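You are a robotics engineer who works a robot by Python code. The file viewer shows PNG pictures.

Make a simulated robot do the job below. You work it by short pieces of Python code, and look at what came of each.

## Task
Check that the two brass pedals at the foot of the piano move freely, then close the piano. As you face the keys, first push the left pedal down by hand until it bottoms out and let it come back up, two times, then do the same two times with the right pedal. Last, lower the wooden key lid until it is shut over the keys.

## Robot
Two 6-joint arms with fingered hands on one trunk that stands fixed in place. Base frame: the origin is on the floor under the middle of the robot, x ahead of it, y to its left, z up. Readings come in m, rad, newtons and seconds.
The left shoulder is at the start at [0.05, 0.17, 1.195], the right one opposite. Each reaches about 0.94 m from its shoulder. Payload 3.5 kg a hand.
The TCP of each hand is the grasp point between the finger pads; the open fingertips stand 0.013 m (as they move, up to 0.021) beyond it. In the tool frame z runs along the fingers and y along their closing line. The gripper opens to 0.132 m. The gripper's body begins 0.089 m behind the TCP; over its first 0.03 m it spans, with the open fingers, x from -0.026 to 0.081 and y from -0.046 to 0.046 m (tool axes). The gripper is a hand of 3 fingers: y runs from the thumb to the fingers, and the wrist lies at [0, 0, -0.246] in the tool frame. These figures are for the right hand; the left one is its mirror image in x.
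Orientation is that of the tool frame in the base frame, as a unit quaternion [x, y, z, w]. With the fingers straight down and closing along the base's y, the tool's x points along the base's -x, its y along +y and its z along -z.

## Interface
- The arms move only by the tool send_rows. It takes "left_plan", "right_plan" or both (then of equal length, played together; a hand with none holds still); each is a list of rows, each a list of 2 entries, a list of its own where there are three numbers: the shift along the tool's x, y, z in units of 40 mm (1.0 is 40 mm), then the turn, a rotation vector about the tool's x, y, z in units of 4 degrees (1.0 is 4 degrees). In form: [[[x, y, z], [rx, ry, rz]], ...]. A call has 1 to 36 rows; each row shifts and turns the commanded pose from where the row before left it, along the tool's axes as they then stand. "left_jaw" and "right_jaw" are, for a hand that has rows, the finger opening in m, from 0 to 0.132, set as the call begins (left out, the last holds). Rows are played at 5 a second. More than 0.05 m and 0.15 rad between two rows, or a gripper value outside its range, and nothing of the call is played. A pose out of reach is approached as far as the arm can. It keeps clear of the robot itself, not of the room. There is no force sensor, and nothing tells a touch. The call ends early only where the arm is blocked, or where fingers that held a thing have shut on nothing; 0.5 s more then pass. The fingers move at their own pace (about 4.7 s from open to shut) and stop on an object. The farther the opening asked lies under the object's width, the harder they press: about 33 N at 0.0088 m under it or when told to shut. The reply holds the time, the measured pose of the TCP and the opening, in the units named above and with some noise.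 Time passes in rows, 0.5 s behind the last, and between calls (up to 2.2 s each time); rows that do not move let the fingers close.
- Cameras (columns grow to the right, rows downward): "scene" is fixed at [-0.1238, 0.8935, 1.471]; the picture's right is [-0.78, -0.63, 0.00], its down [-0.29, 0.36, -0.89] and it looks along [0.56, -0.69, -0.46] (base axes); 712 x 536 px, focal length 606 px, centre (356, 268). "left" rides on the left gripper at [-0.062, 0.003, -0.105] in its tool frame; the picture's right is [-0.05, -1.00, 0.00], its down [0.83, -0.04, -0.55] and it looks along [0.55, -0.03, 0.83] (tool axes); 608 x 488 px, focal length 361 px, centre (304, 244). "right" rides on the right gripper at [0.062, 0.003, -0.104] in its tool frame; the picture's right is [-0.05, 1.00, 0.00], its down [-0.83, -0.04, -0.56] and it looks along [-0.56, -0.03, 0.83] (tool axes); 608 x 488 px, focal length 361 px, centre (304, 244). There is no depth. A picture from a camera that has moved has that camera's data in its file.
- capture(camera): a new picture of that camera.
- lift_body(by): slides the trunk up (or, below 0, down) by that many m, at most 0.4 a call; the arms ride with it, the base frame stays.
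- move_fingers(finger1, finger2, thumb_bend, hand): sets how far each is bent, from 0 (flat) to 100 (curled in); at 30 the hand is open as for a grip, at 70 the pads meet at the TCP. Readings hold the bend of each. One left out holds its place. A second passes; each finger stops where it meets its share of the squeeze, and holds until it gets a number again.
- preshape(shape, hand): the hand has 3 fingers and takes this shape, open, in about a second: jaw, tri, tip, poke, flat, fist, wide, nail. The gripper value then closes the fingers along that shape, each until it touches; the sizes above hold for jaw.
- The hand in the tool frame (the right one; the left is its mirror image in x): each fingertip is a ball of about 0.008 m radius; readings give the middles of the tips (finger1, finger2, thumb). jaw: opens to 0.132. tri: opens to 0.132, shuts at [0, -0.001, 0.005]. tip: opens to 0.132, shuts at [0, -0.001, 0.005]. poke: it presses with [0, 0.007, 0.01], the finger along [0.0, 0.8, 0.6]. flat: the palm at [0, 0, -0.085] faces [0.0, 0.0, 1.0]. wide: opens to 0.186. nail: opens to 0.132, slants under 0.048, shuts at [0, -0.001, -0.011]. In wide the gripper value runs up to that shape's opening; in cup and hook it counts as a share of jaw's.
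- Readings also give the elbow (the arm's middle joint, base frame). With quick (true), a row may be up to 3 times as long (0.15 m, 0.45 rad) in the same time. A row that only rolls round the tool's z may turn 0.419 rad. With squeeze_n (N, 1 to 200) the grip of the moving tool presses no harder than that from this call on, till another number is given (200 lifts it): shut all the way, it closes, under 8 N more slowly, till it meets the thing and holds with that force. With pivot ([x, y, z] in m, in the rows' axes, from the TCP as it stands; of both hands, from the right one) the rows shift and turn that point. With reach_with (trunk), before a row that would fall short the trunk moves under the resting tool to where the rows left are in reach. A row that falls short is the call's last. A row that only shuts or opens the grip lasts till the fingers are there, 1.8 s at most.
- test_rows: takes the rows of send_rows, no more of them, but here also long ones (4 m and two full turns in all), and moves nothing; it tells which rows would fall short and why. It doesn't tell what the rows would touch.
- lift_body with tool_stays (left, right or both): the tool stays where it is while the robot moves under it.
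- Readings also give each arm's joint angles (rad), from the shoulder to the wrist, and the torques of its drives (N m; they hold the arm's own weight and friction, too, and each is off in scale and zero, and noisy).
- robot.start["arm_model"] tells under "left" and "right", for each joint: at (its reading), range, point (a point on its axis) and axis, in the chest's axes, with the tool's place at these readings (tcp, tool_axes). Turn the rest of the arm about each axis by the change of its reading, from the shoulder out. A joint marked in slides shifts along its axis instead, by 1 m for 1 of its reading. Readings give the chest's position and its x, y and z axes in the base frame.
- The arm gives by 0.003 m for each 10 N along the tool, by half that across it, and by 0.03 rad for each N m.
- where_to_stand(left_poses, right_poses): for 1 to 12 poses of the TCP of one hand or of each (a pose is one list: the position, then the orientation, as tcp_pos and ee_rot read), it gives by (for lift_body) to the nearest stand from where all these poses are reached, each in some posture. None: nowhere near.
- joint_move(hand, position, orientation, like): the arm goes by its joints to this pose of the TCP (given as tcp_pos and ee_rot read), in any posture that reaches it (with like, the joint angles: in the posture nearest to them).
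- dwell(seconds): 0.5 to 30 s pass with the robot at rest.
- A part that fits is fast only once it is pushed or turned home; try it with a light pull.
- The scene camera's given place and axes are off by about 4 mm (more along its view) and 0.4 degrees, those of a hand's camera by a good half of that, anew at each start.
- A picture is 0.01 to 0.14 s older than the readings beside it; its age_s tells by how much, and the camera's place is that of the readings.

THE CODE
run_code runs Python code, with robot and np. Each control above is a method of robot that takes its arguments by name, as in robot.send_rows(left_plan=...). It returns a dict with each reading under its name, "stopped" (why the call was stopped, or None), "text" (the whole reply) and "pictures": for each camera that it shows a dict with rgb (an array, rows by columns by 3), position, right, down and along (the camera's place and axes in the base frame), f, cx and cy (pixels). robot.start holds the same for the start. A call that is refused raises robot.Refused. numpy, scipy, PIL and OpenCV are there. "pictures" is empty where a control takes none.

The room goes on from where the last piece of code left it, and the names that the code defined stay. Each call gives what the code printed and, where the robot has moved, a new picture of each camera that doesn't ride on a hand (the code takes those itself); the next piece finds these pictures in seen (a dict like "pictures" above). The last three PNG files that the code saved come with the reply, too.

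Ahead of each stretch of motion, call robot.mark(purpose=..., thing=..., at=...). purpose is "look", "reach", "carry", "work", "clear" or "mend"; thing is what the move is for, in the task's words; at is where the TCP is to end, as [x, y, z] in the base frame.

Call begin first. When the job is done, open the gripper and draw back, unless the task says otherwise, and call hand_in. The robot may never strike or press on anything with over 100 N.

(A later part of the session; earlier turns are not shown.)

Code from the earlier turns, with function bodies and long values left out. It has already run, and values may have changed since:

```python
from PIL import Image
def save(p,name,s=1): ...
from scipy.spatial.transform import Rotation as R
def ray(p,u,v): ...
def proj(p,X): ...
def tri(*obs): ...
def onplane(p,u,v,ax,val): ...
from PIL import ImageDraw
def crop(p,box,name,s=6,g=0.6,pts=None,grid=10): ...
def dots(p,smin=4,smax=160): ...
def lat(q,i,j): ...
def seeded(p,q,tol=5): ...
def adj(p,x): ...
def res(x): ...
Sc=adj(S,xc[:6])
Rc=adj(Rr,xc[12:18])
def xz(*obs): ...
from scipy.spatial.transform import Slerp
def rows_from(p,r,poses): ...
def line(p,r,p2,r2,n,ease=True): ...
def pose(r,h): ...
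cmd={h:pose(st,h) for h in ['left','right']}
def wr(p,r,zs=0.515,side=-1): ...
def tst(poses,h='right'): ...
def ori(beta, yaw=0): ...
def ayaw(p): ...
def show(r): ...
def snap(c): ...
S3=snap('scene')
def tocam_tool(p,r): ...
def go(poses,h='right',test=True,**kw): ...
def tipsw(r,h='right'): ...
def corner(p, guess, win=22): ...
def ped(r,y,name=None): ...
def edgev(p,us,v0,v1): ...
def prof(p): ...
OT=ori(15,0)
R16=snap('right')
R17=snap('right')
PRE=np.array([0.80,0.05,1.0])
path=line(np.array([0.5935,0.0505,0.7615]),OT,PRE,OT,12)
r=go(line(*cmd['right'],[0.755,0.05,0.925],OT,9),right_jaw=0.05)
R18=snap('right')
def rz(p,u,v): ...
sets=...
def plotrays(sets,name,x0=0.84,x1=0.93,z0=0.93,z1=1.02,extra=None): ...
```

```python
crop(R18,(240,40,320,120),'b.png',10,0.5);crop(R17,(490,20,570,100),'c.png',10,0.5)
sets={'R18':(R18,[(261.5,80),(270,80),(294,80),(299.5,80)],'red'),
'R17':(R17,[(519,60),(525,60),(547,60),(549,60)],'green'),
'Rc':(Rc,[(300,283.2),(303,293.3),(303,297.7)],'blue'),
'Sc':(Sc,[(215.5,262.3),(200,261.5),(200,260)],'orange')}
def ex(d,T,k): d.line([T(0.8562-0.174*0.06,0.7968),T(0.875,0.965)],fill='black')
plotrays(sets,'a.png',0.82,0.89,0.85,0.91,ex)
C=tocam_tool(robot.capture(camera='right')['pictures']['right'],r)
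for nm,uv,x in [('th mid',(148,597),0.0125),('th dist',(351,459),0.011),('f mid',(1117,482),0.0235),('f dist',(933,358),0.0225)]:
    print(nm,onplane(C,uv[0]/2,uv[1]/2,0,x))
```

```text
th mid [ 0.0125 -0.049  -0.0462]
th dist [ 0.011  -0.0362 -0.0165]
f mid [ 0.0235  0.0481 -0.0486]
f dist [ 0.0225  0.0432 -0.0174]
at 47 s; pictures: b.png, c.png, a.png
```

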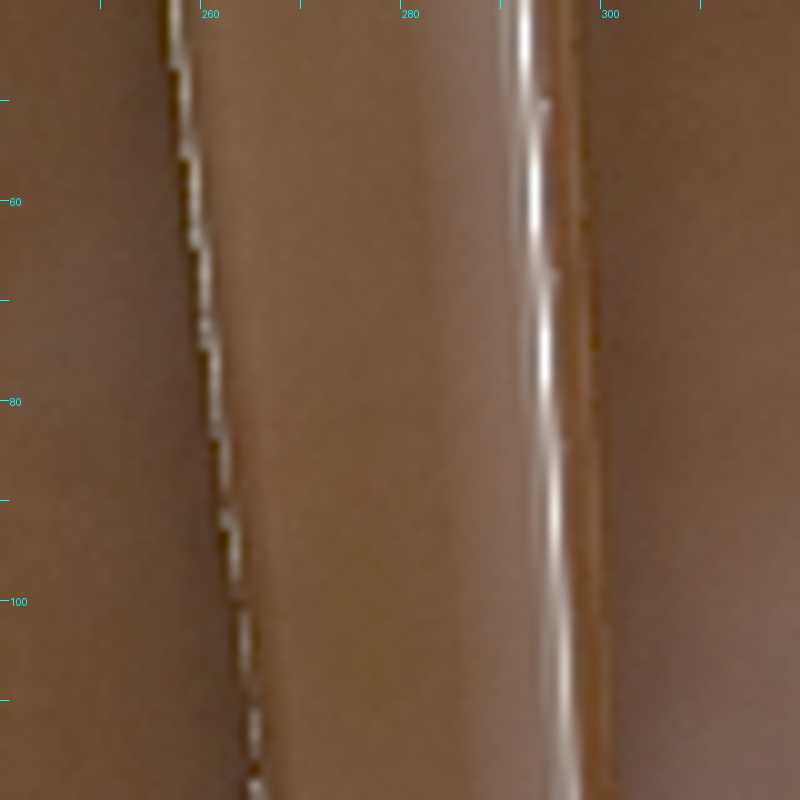

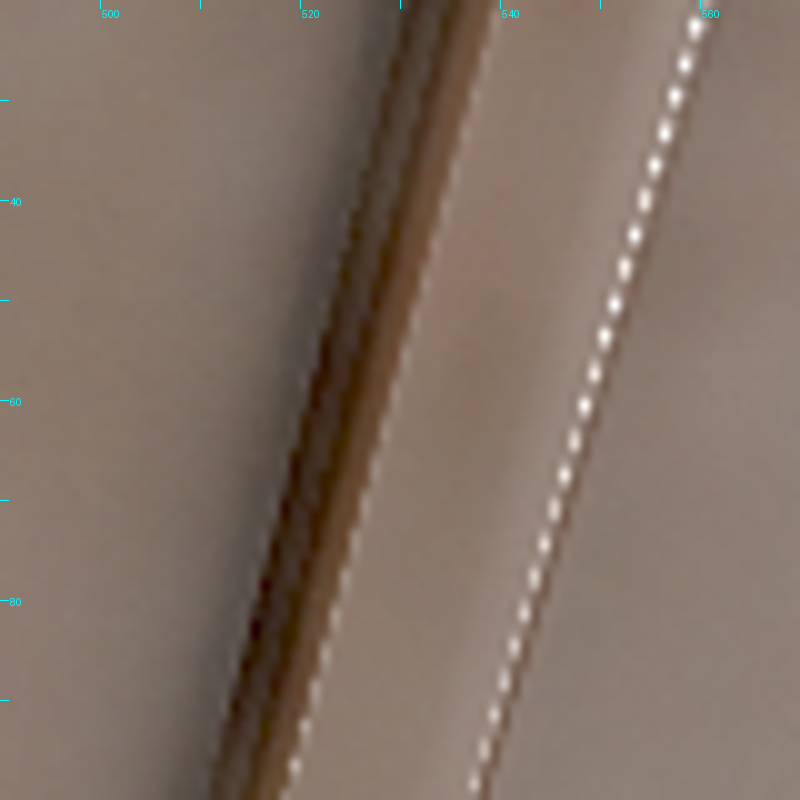

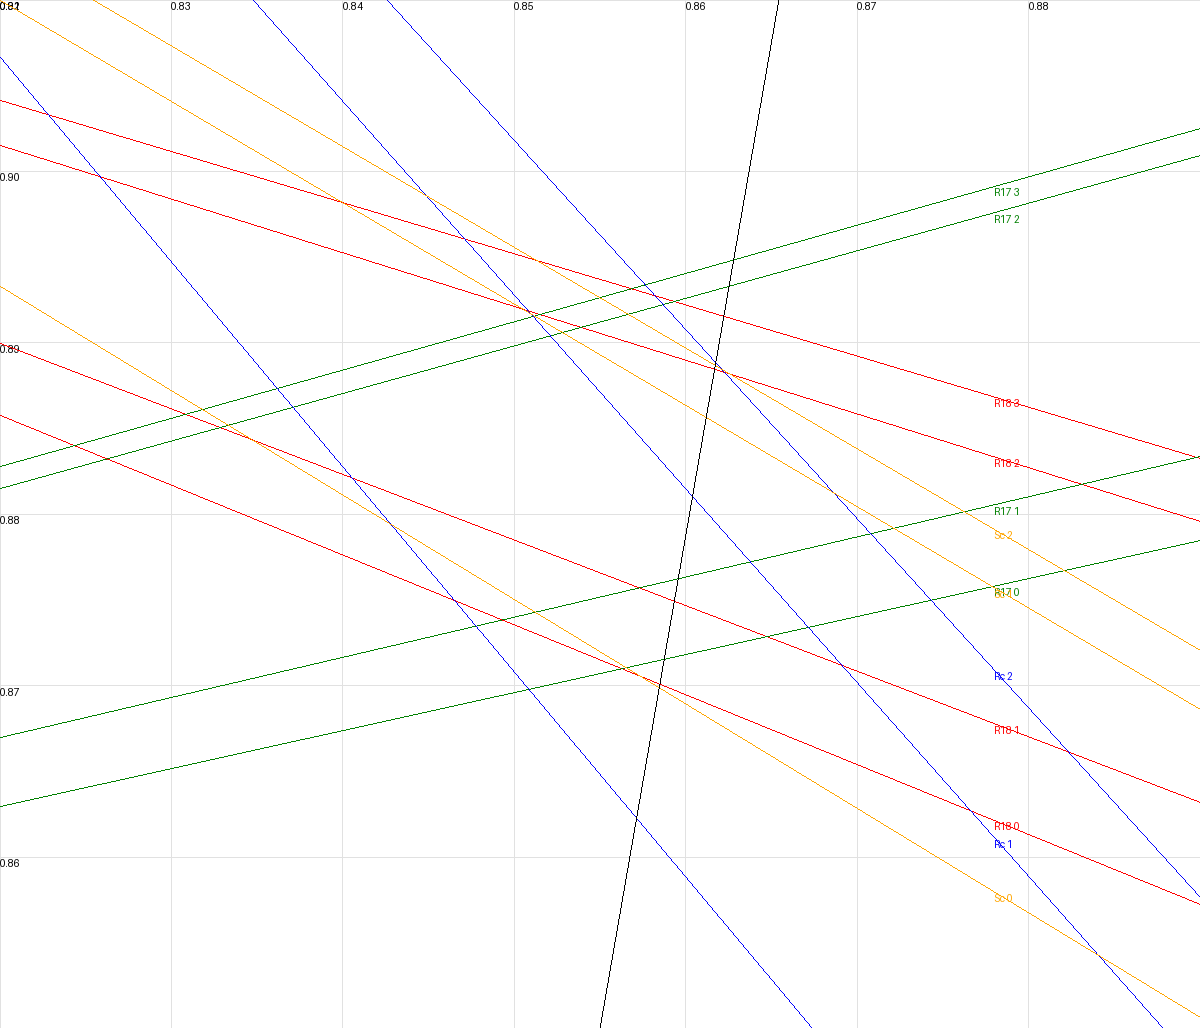

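```python
def bez(A,B,C_,ra,rb,n):
    s=np.arange(1,n+1)/n;s=0.35*s+0.65*(0.5-0.5*np.cos(np.pi*s))
    tt=np.linspace(0,1,400);cur=((1-tt)**2)[:,None]*np.array(A)+(2*tt*(1-tt))[:,None]*np.array(B)+(tt**2)[:,None]*np.array(C_)
    al=np.r_[0,np.cumsum(np.linalg.norm(np.diff(cur,axis=0),axis=1))];al/=al[-1]
    sl=Slerp([0,1],R.concatenate([ra,rb]))
    return [(np.array([np.interp(t,al,cur[:,k]) for k in range(3)]),sl(min(t,1))) for t in s]
G=np.array([0.8492,0.05,0.883]);OG=ori(10)
robot.mark(purpose='reach',thing='key lid',at=G.tolist())
r=go(bez(cmd['right'][0],[0.805,0.05,0.891],G,OT,OG,8),right_jaw=0.036)
print(tipsw(r))
R19=snap('right');crop(R19,(0,0,608,488),'a.png',2,0.6,grid=20);crop(R19,(180,110,440,330),'b.png',4.5,0.55)
```

```text
t 49.3 stopped None
   right_tcp_pos [0.843, 0.0487, 0.8865]
   right_ee_rot [0.542, 0.543, 0.452, 0.454]
   right_width 0.0363
   right_bend [59.0, 59.0, 59.0]
   right_fingertips [[0.0117, 0.0259, 0.0053], [-0.0113, 0.0266, 0.0061], [0.0001, -0.0272, 0.0046]]
   right_joint angles [-0.377, 1.396, 0.0, 0.183, -1.527, -0.372, 1.59]
   right_joint torques [3.04, 19.24, -0.17, 9.12, -0.51, 0.23, 0.12]
   left_tcp_pos [0.4686, 0.2105, 1.1108]
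   trunk travel left (down, up) [-0.52, 0.19]
   chest position [-0.0009, 0.0002, 1.0343]
   cmd [0.8492 0.05   0.883 ] err [-0.0062 -0.0013  0.0035] rot err [ 0.2747 -0.0721 -0.1663]
[[0.8528 0.0605 0.911 ]
 [0.8537 0.0375 0.9116]
 [0.8427 0.0487 0.8589]]
at 49 s; pictures: scene, a.png, b.png
```

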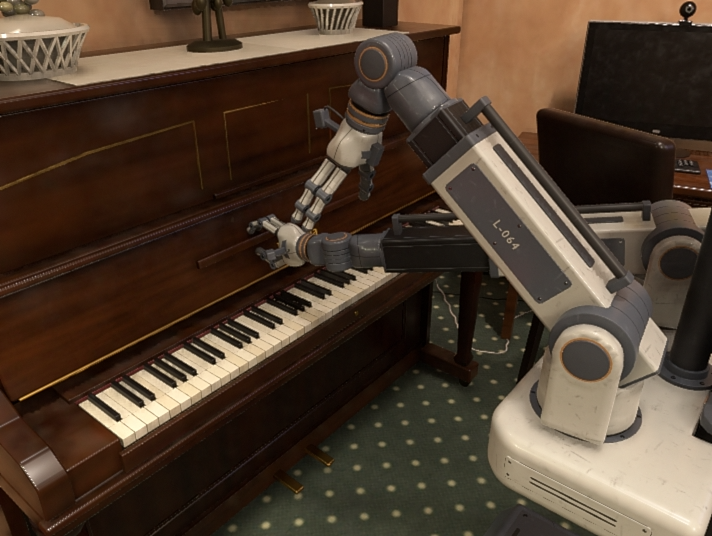

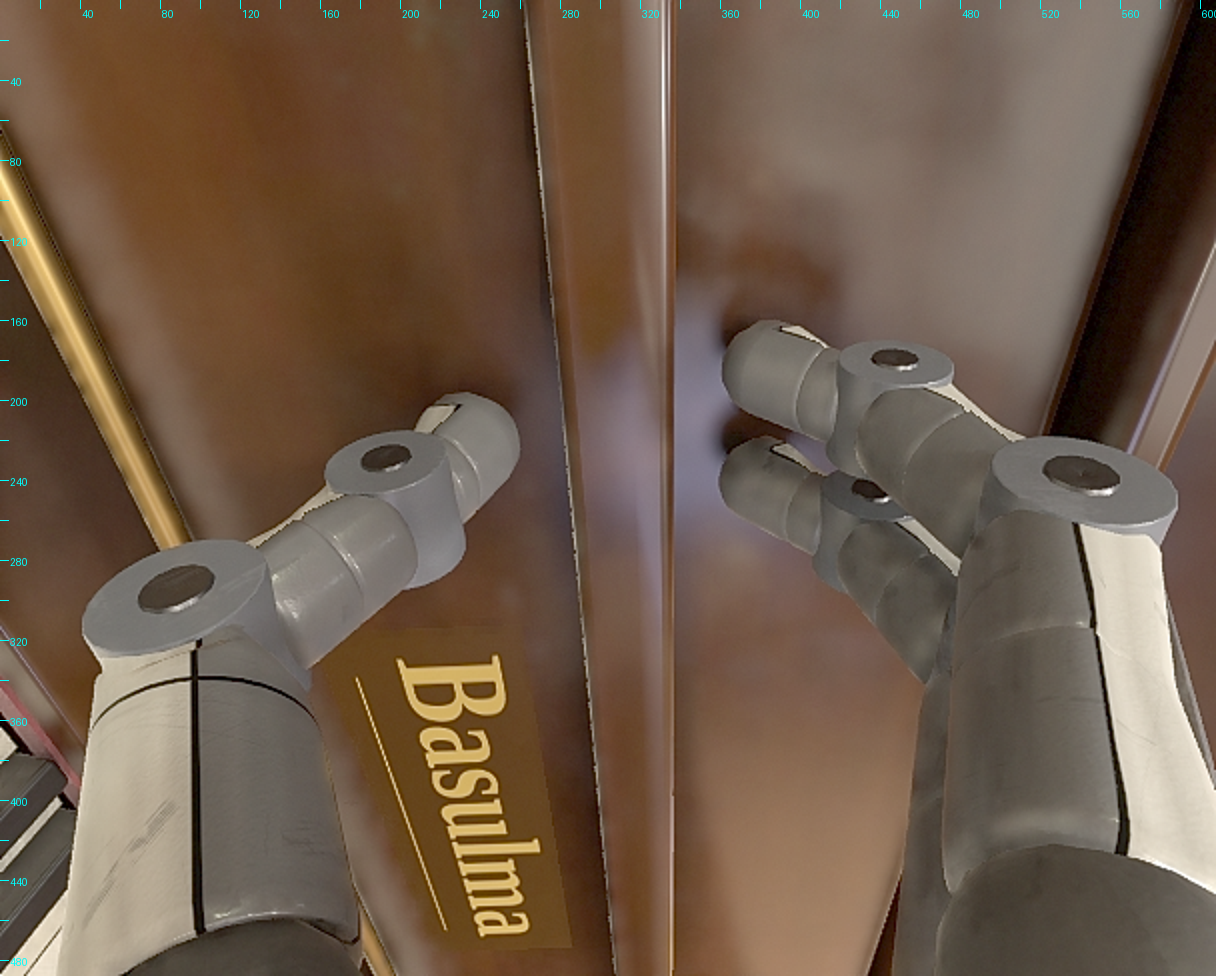

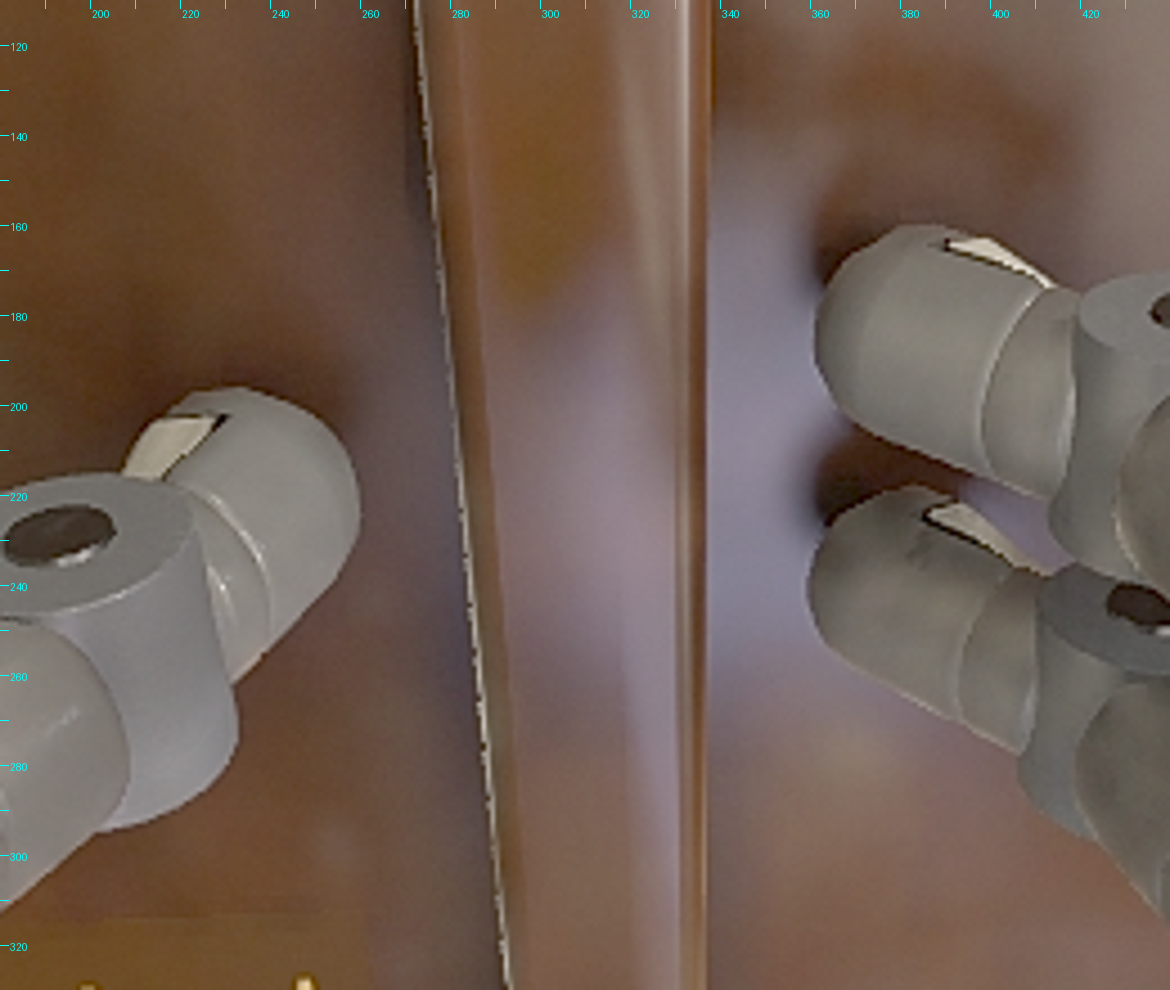

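```python
print('logo TL',tri((R17,480.5,146),(R18,258,215.5),(R19,262,312.5)))
print('logo TR',tri((R16,566,292),(R18,277.5,362),(R19,286,473)))
print('logo line end',tri((R16,530,281),(R18,231,350),(R19,223.5,465.5)))
print('hinge',xz((R18,120,80),(R17,415,60),(R19,50,190)))
sets['R19']=(R19,[(280,200),(288,200),(332,200),(337.5,200)],'magenta')
def ex(d,T,k):
    d.line([T(0.8562-0.174*0.06,0.7968),T(0.875,0.965)],fill='black')
    for t in tipsw(r):
        x,y=T(t[0],t[2]);q=0.008*k;d.ellipse([x-q,y-q,x+q,y+q],outline='black')
plotrays(sets,'a.png',0.81,0.90,0.84,0.93,ex)
print(proj(R19,tipsw(r)))
```

```text
logo TL (array([ 0.8543, -0.0089,  0.8573]), [np.float64(0.0017094796506181356), np.float64(0.0006192260143083465), np.float64(0.0013069930119629658)])
logo TR (array([ 0.8529, -0.1682,  0.8572]), [np.float64(0.0007919863070754241), np.float64(0.00108182182011973), np.float64(0.0003061769674998531)])
logo line end (array([ 0.8443, -0.1524,  0.8158]), [np.float64(0.000704806321917111), np.float64(0.0012332537325334609), np.float64(0.000565572574128292)])
hinge [0.8401 0.7885]
[[388.879  178.7607]
 [385.4746 234.8082]
 [237.8509 216.4619]]
at 49 s; pictures: a.png
```

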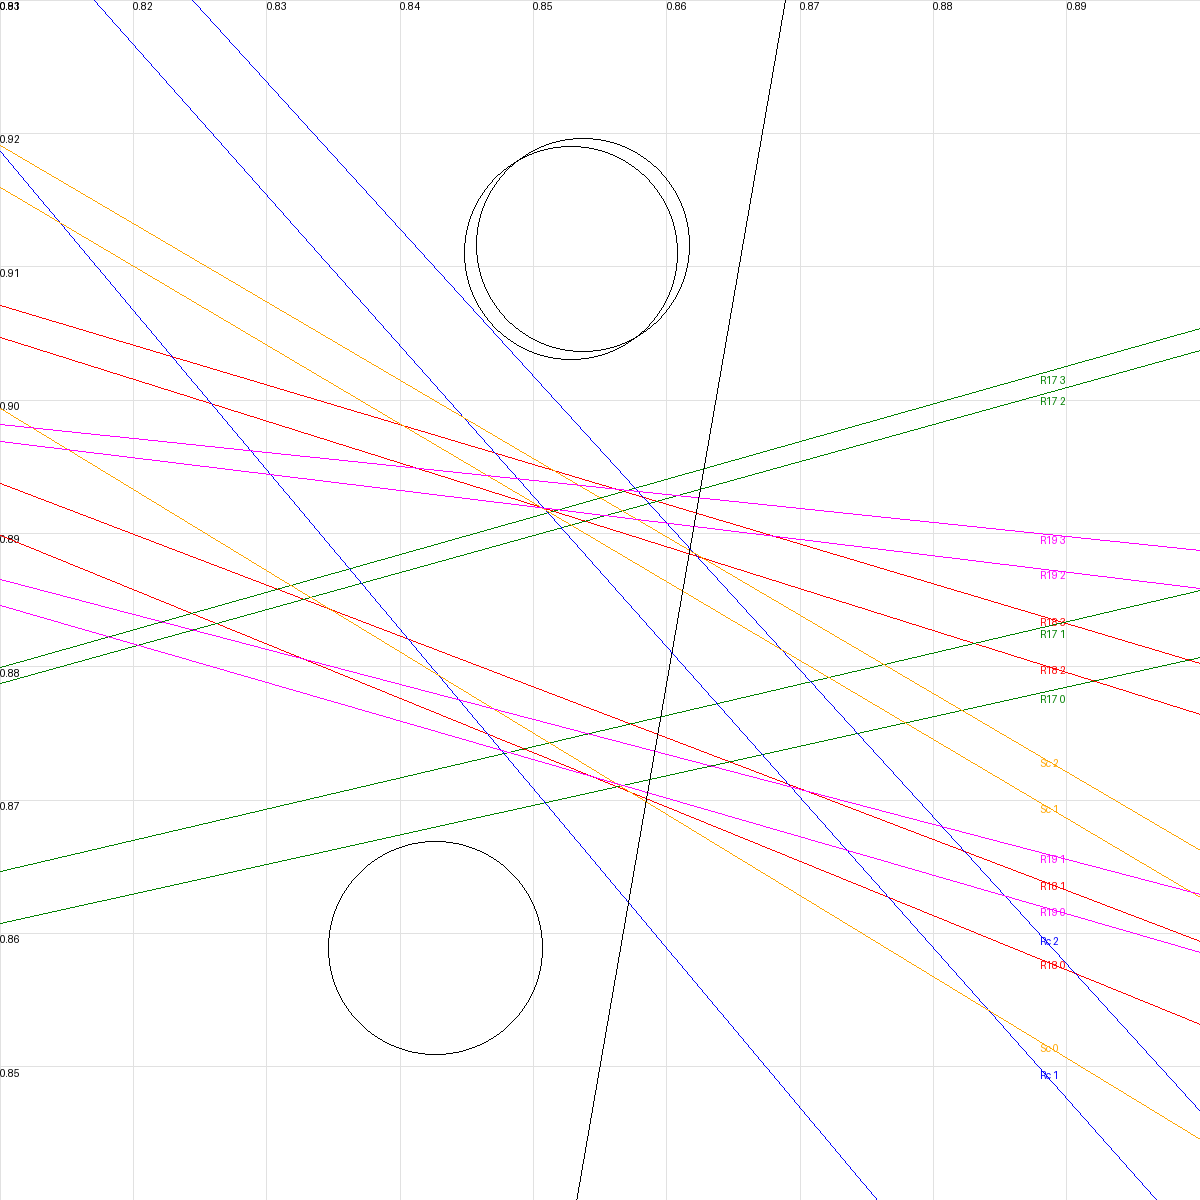

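```python
r=go([cmd['right']],right_jaw=0.008,test=False)
print(tipsw(r))
R20=snap('right');crop(R20,(180,110,440,330),'b.png',4.5,0.55)
```

```text
t 50.5 stopped None
   right_tcp_pos [0.8445, 0.0487, 0.8862]
   right_ee_rot [0.541, 0.543, 0.453, 0.455]
   right_width 0.0171
   right_bend [66.0, 66.0, 65.0]
   right_fingertips [[0.0123, 0.015, 0.0043], [-0.0119, 0.0149, 0.0046], [-0.0008, -0.0152, 0.0034]]
   right_joint angles [-0.377, 1.395, 0.0, 0.183, -1.536, -0.37, 1.6]
   right_joint torques [3.13, 20.36, -0.16, 7.53, -0.53, 0.09, 0.03]
   left_tcp_pos [0.4691, 0.2106, 1.1106]
   trunk travel left (down, up) [-0.52, 0.19]
   chest position [-0.0004, 0.0002, 1.0342]
   cmd [0.8492 0.05   0.883 ] err [-0.0047 -0.0013  0.0032] rot err [ 0.0983 -0.02   -0.2283]
[[0.8514 0.0611 0.9002]
 [0.8516 0.0369 0.9001]
 [0.8452 0.0478 0.8706]]
at 51 s; pictures: scene, b.png
```

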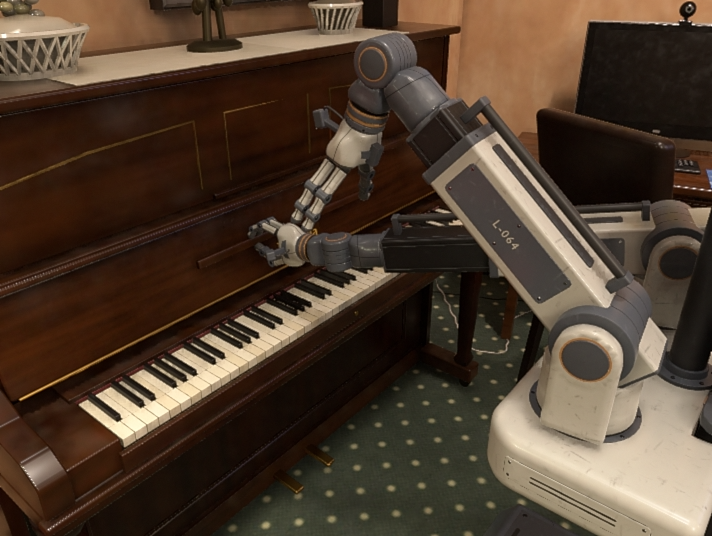

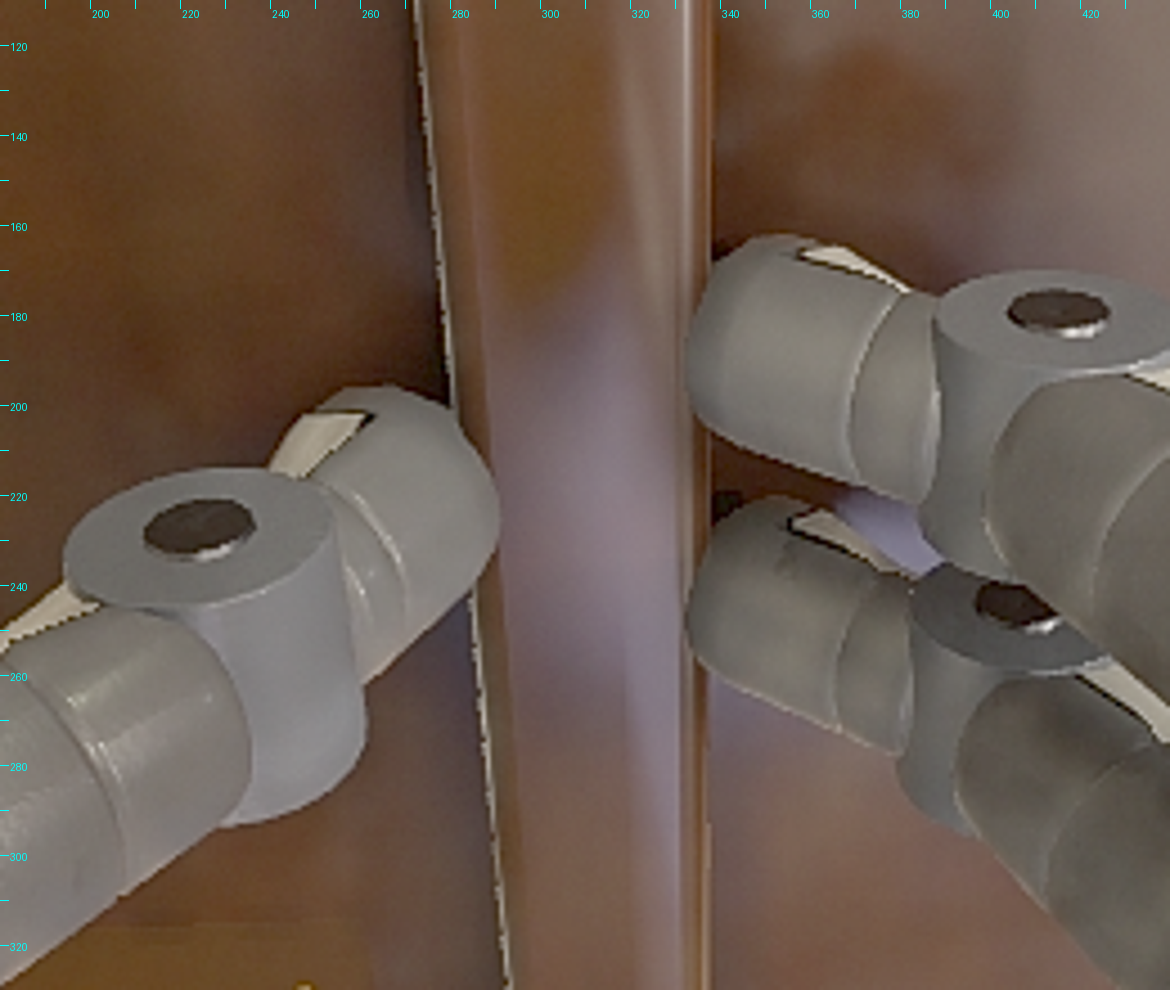

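```python
R21=snap('right');crop(R21,(180,110,440,330),'b.png',4.5,0.55)
print(r['text'])
H=np.array([0.840,0.7895])
def rot_about(p,q,deg,H=H):
    # turn the pose about the lid hinge; positive closes the lid
    T=R.from_euler('y',-deg,degrees=True);c=np.array([H[0],p[1],H[1]])
    return c+T.apply(np.array(p)-c),T*q
G0=np.array([0.844,0.049,0.886])
for a in [5,10,20,30,35]:
    p,q=rot_about(G0,OG,a);print(a,p,p+q.apply([0,0,-0.246]),wr(p,q,1.035))
print(tst([rot_about(G0,OG,a) for a in range(0,36,5)]))
```

```text
t: 50.5
left_tcp_pos: [0.4691, 0.2106, 1.1106]
left_ee_rot: [0.001, 0.982, 0.001, 0.19]
left_width: 0.132
left_shape: jaw
left_bend: [30.0, 30.0, 30.0]
left_fingertips: [[-0.0116, 0.0734, 0.0051], [0.0118, 0.0744, 0.0053], [0.0001, -0.0753, 0.0045]]
left_joint angles: [0.12, 2.318, 0.0, 0.03, 0.045, -1.937, 1.473]
left_joint torques: [-1.36, 7.63, 2.22, 15.81, 0.33, 0.41, 0.21]
left_elbow: [0.3081, 0.2002, 1.2723]
right_tcp_pos: [0.8445, 0.0487, 0.8862]
right_ee_rot: [0.541, 0.543, 0.453, 0.455]
right_width: 0.0171
right_shape: jaw
right_bend: [66.0, 66.0, 65.0]
right_fingertips: [[0.0123, 0.015, 0.0043], [-0.0119, 0.0149, 0.0046], [-0.0008, -0.0152, 0.0034]]
right_joint angles: [-0.377, 1.395, 0.0, 0.183, -1.536, -0.37, 1.6]
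right_joint torques: [3.13, 20.36, -0.16, 7.53, -0.53, 0.09, 0.03]
right_elbow: [0.5109, 0.0113, 0.9491]
right joints allow a turn about the tool's z of: [1.396, -4.538]
trunk travel left (down, up): [-0.52, 0.19]
chest position: [-0.0004, 0.0002, 1.0342]
chest axes: [[1.0, 0.0, 0.0002], [0.0, 1.0, -0.0003], [-0.0002, 0.0003, 1.0]]
5 [0.8356 0.049  0.886 ] [0.5905 0.049  0.9074] (np.float64(0.597), np.float64(-12.3))
10 [0.8272 0.049  0.8852] [0.5812 0.049  0.8852] (np.float64(0.594), np.float64(-14.6))
20 [0.8108 0.049  0.8815] [0.5685 0.049  0.8388] (np.float64(0.596), np.float64(-19.2))
30 [0.7952 0.049  0.8751] [0.564  0.049  0.7909] (np.float64(0.61), np.float64(-23.6))
35 [0.7879 0.049  0.8708] [0.565  0.049  0.7669] (np.float64(0.621), np.float64(-25.6))
every row is in reach
at 51 s; pictures: scene, b.png
```

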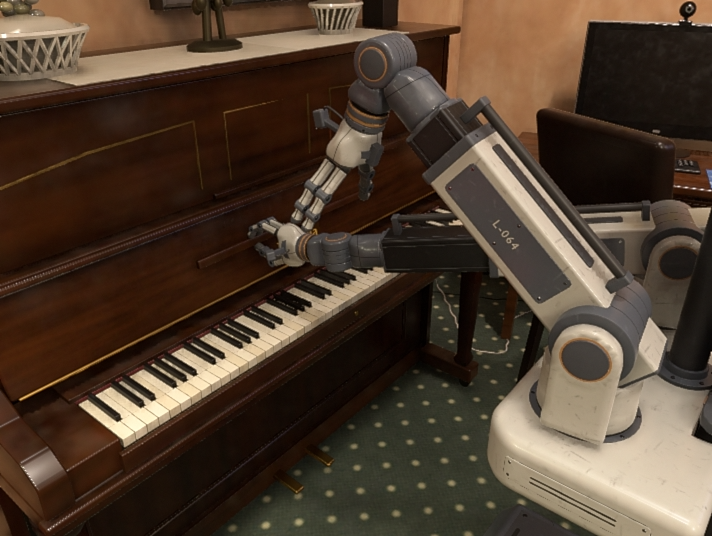

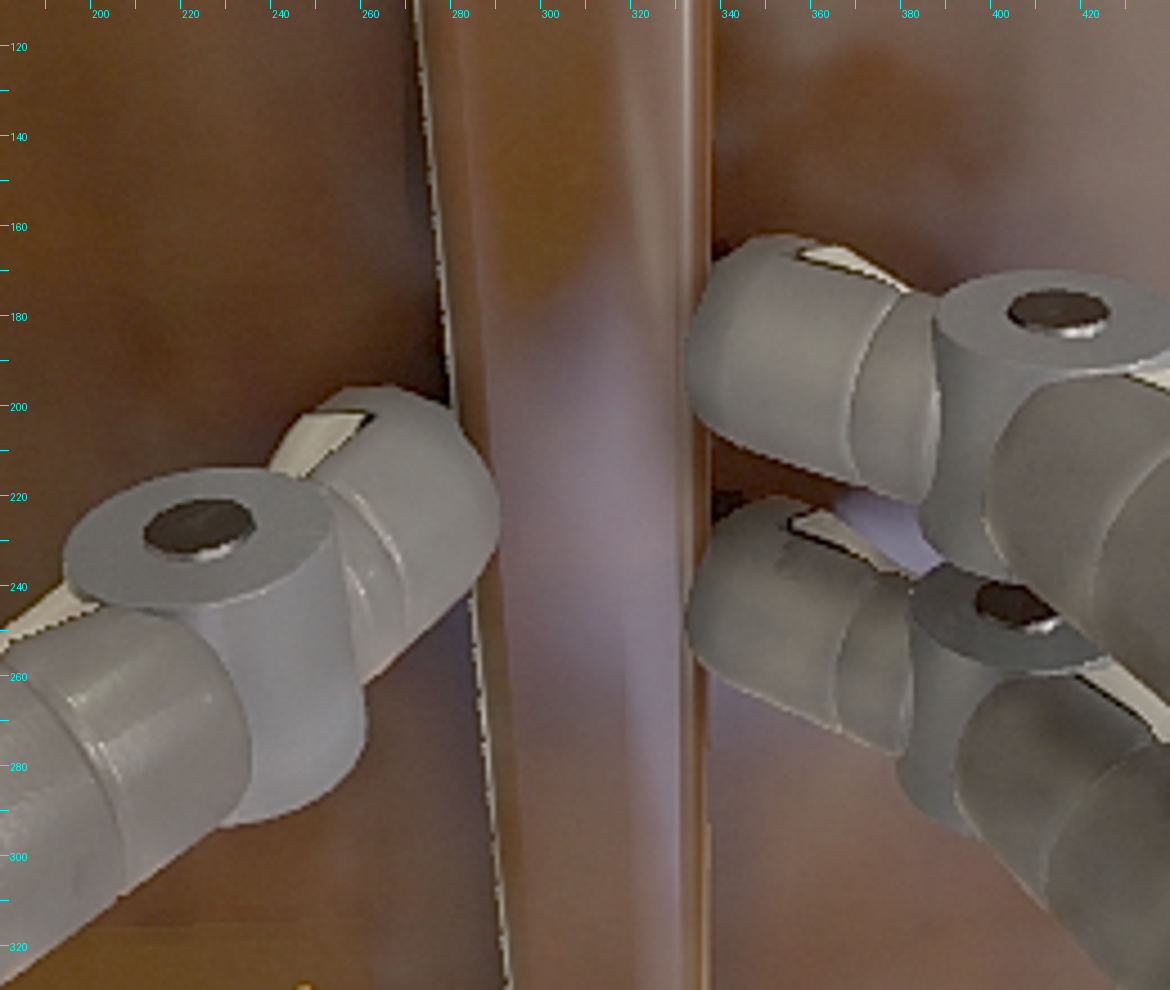

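```python
G0=np.array([0.8445,0.049,0.8855])
robot.mark(purpose='work',thing='key lid',at=rot_about(G0,OG,26)[0].tolist())
r=go([rot_about(G0,OG,a) for a in [0,2,4.5,7.5,10]])
R22=snap('right');crop(R22,(0,0,608,488),'a.png',2,0.6,grid=20);crop(R22,(180,110,440,330),'b.png',4.5,0.55)
```

```text
t 51.8 stopped None
   right_tcp_pos [0.8317, 0.0494, 0.8854]
   right_ee_rot [0.501, 0.501, 0.498, 0.5]
   right_width 0.0156
   right_bend [66.0, 66.0, 65.0]
   right_fingertips [[0.0123, 0.015, 0.0043], [-0.0119, 0.0149, 0.0046], [-0.0002, -0.0161, 0.0021]]
   right_joint angles [-0.389, 1.321, 0.0, 0.175, -2.103, -0.456, 2.152]
   right_joint torques [-0.95, 20.42, -0.17, -12.45, -0.68, -0.8, 0.06]
   left_tcp_pos [0.4693, 0.2112, 1.1115]
   trunk travel left (down, up) [-0.52, 0.19]
   chest position [0.0015, 0.0005, 1.0344]
   cmd [0.8278 0.049  0.8848] err [0.0039 0.0004 0.0006] rot err [ 0.2292 -0.1146 -0.1146]
at 52 s; pictures: scene, a.png, b.png
```

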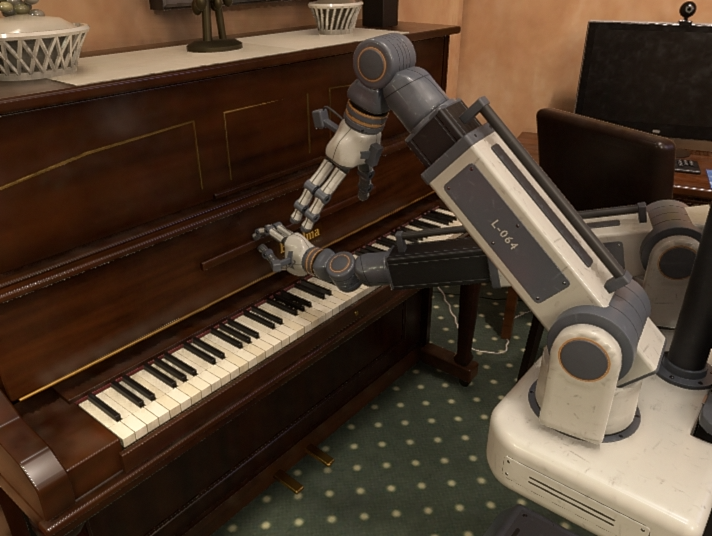

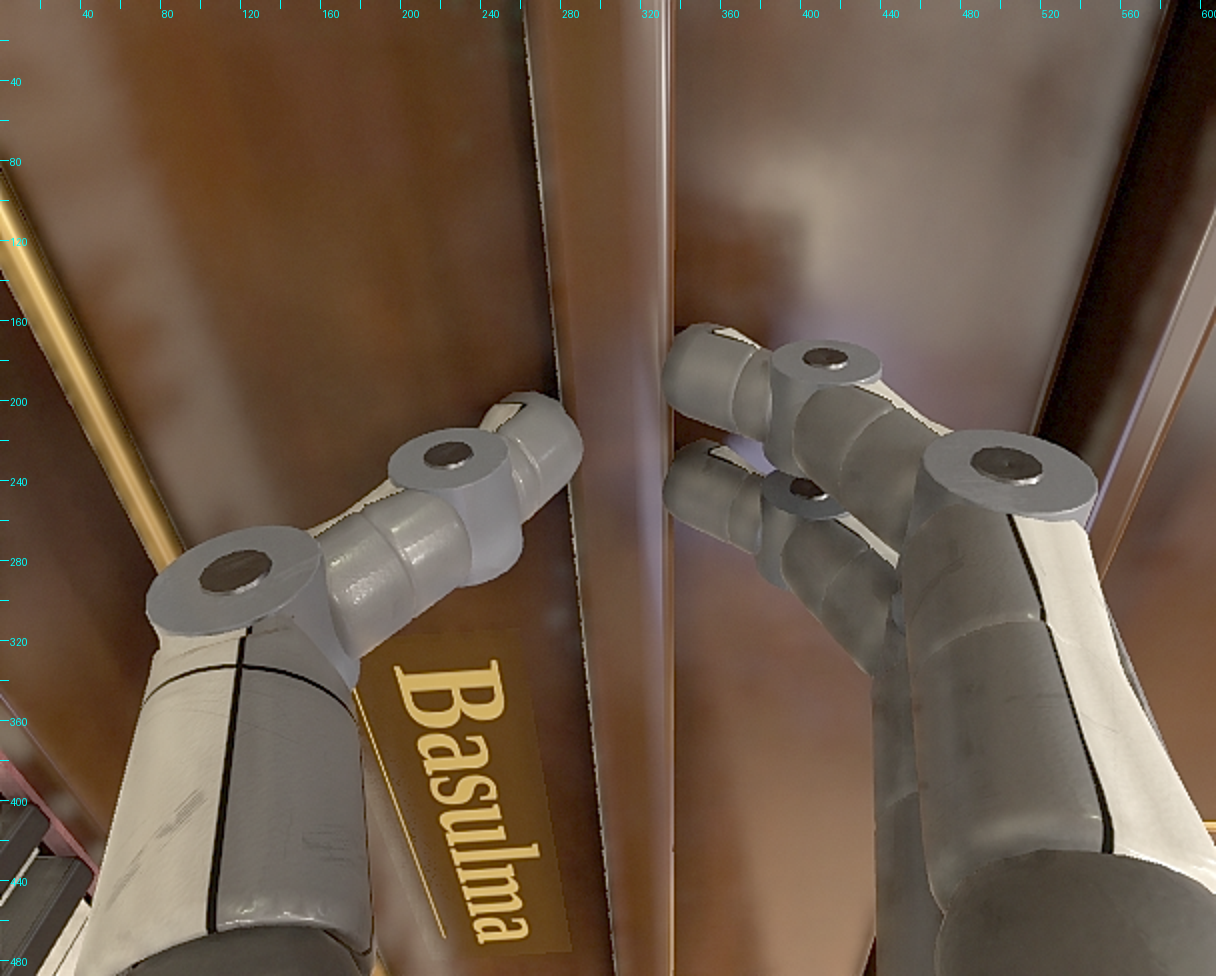

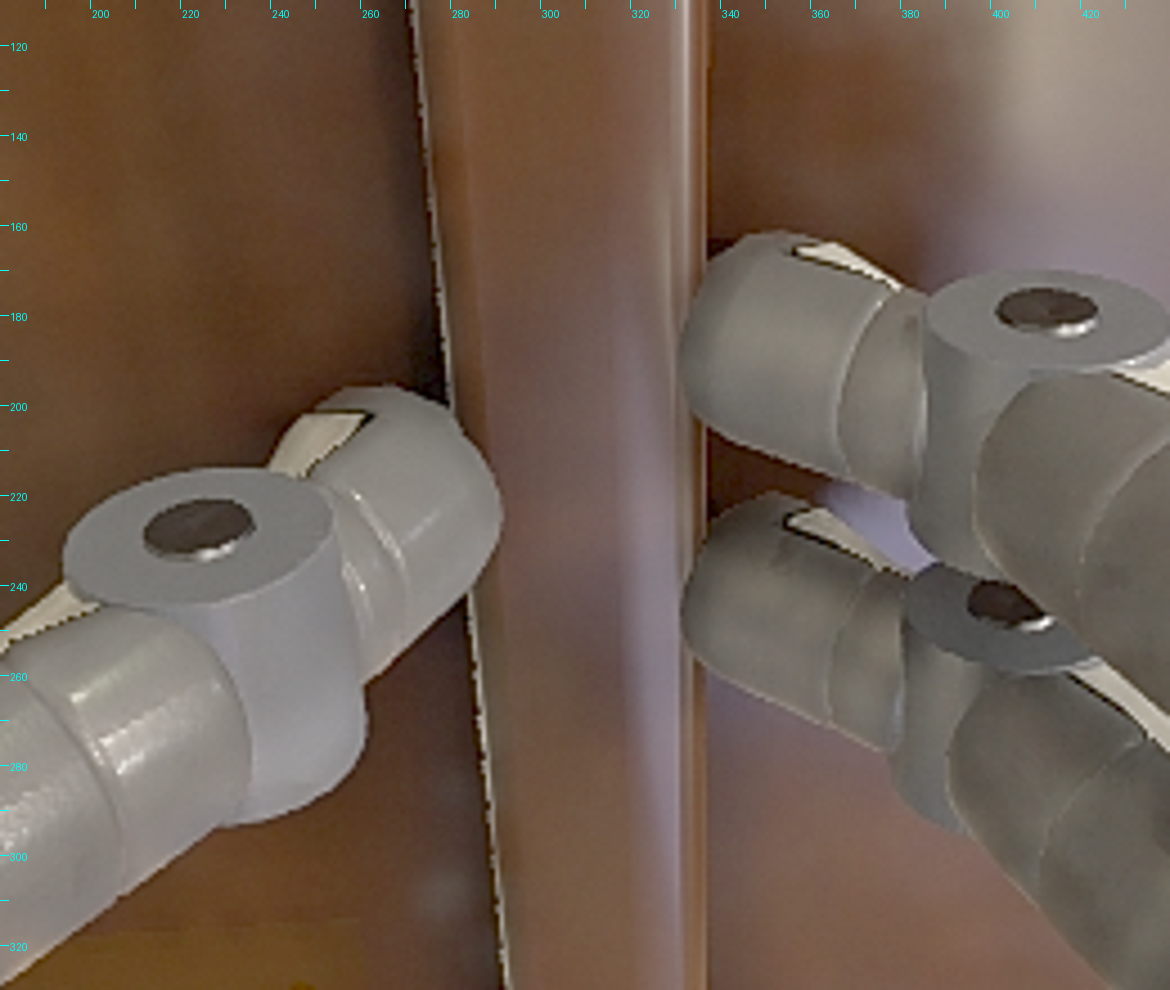

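```python
S22=snap('scene');L22=snap('left')
crop(S22,(0,170,250,330),'a.png',5.5,0.45);crop(S3,(0,170,250,330),'b.png',5.5,0.45)
crop(R22,(480,0,608,300),'c.png',4.5,0.4)
```

```text
at 52 s; pictures: a.png, b.png, c.png
```

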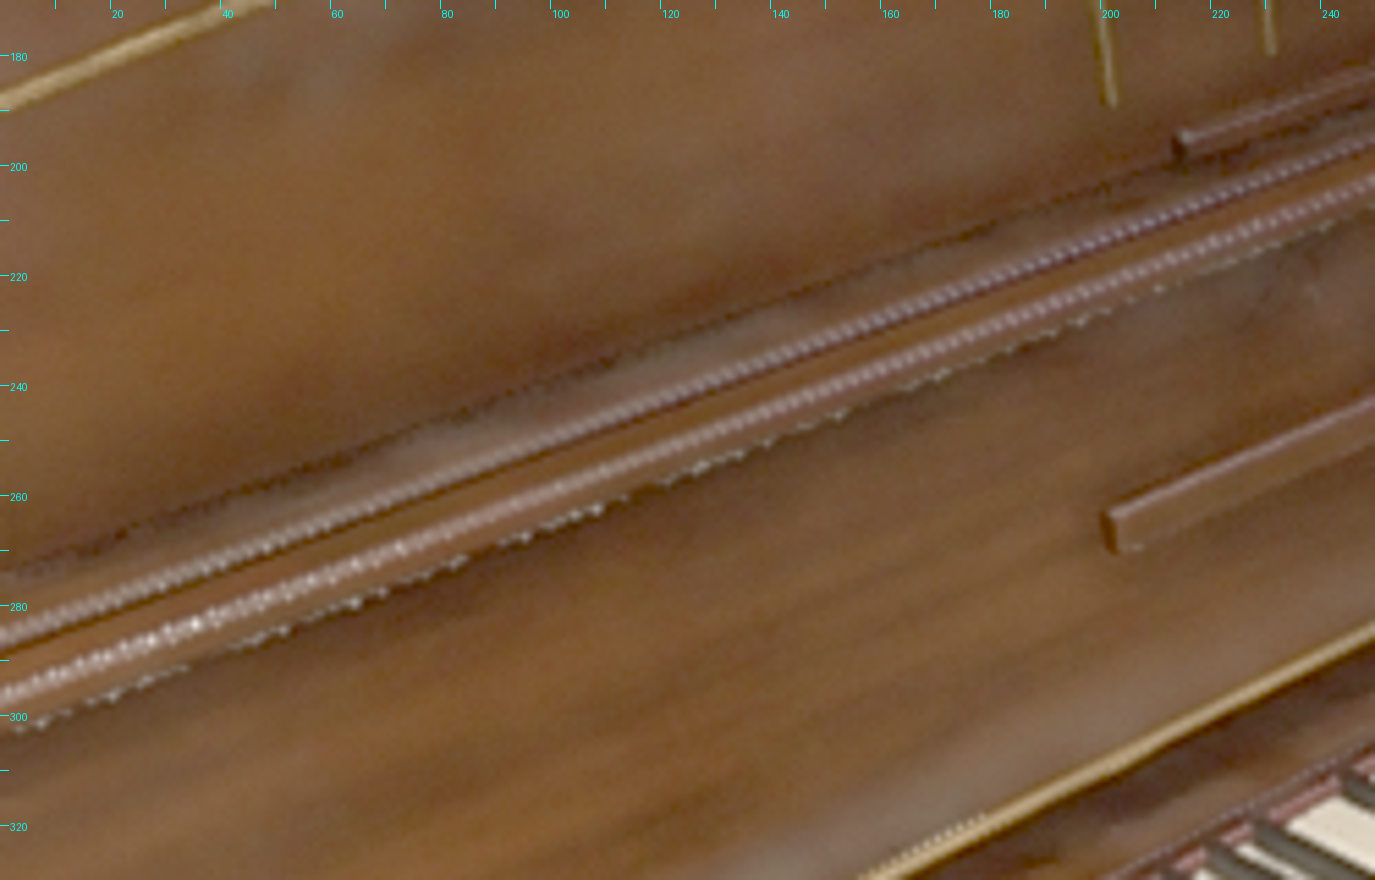

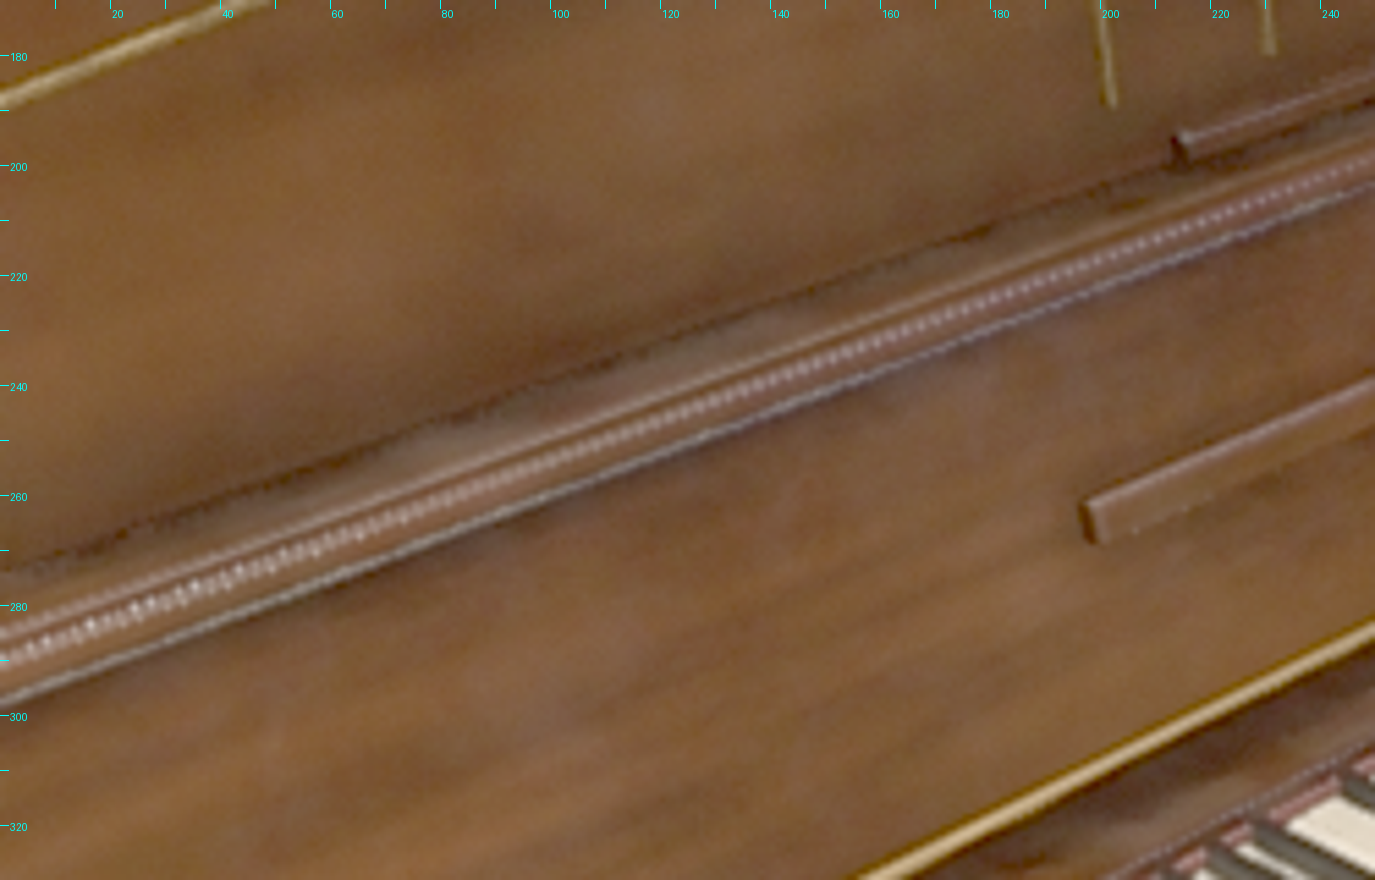

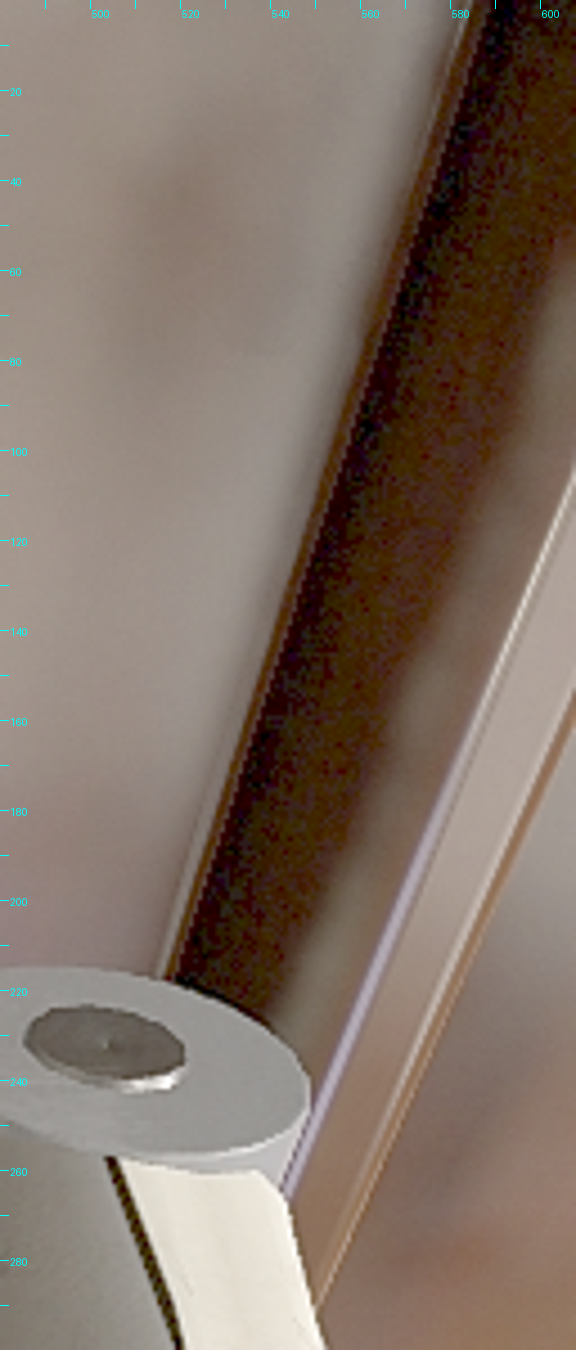

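```python
def force(r):
    q=r['right_joint angles'];t=r['right_joint torques'];e=q[1]-np.pi/2
    return 'slide extra %.1f N, yaw %.2f'%(t[3]-(28.6*np.sin(e)),t[0]-0.25)
r=go([rot_about(G0,OG,a) for a in [12.5,15.5,18]])
print(force(r))
R23=snap('right');crop(R23,(0,0,608,488),'a.png',2,0.6,grid=20)
S23=snap('scene');crop(S23,(0,170,250,330),'b.png',5.5,0.45)
```

```text
t 52.9 stopped None
   right_tcp_pos [0.8162, 0.048, 0.8831]
   right_ee_rot [0.463, 0.465, 0.534, 0.534]
   right_width 0.0154
   right_bend [66.0, 66.0, 65.0]
   right_fingertips [[0.0123, 0.015, 0.0043], [-0.0119, 0.0149, 0.0046], [-0.0002, -0.0161, 0.0021]]
   right_joint angles [-0.396, 1.255, 0.0, 0.175, -2.405, -0.6, 2.438]
   right_joint torques [0.44, 20.71, -0.22, -13.08, -0.45, -1.3, -0.06]
   left_tcp_pos [0.4694, 0.2113, 1.1115]
   trunk travel left (down, up) [-0.52, 0.19]
   chest position [0.0014, 0.0005, 1.0343]
   cmd [0.8146 0.049  0.8822] err [ 0.0016 -0.001   0.0009] rot err [-0.0243  0.1223 -0.1063]
slide extra -4.2 N, yaw 0.19
at 53 s; pictures: scene, a.png, b.png
```

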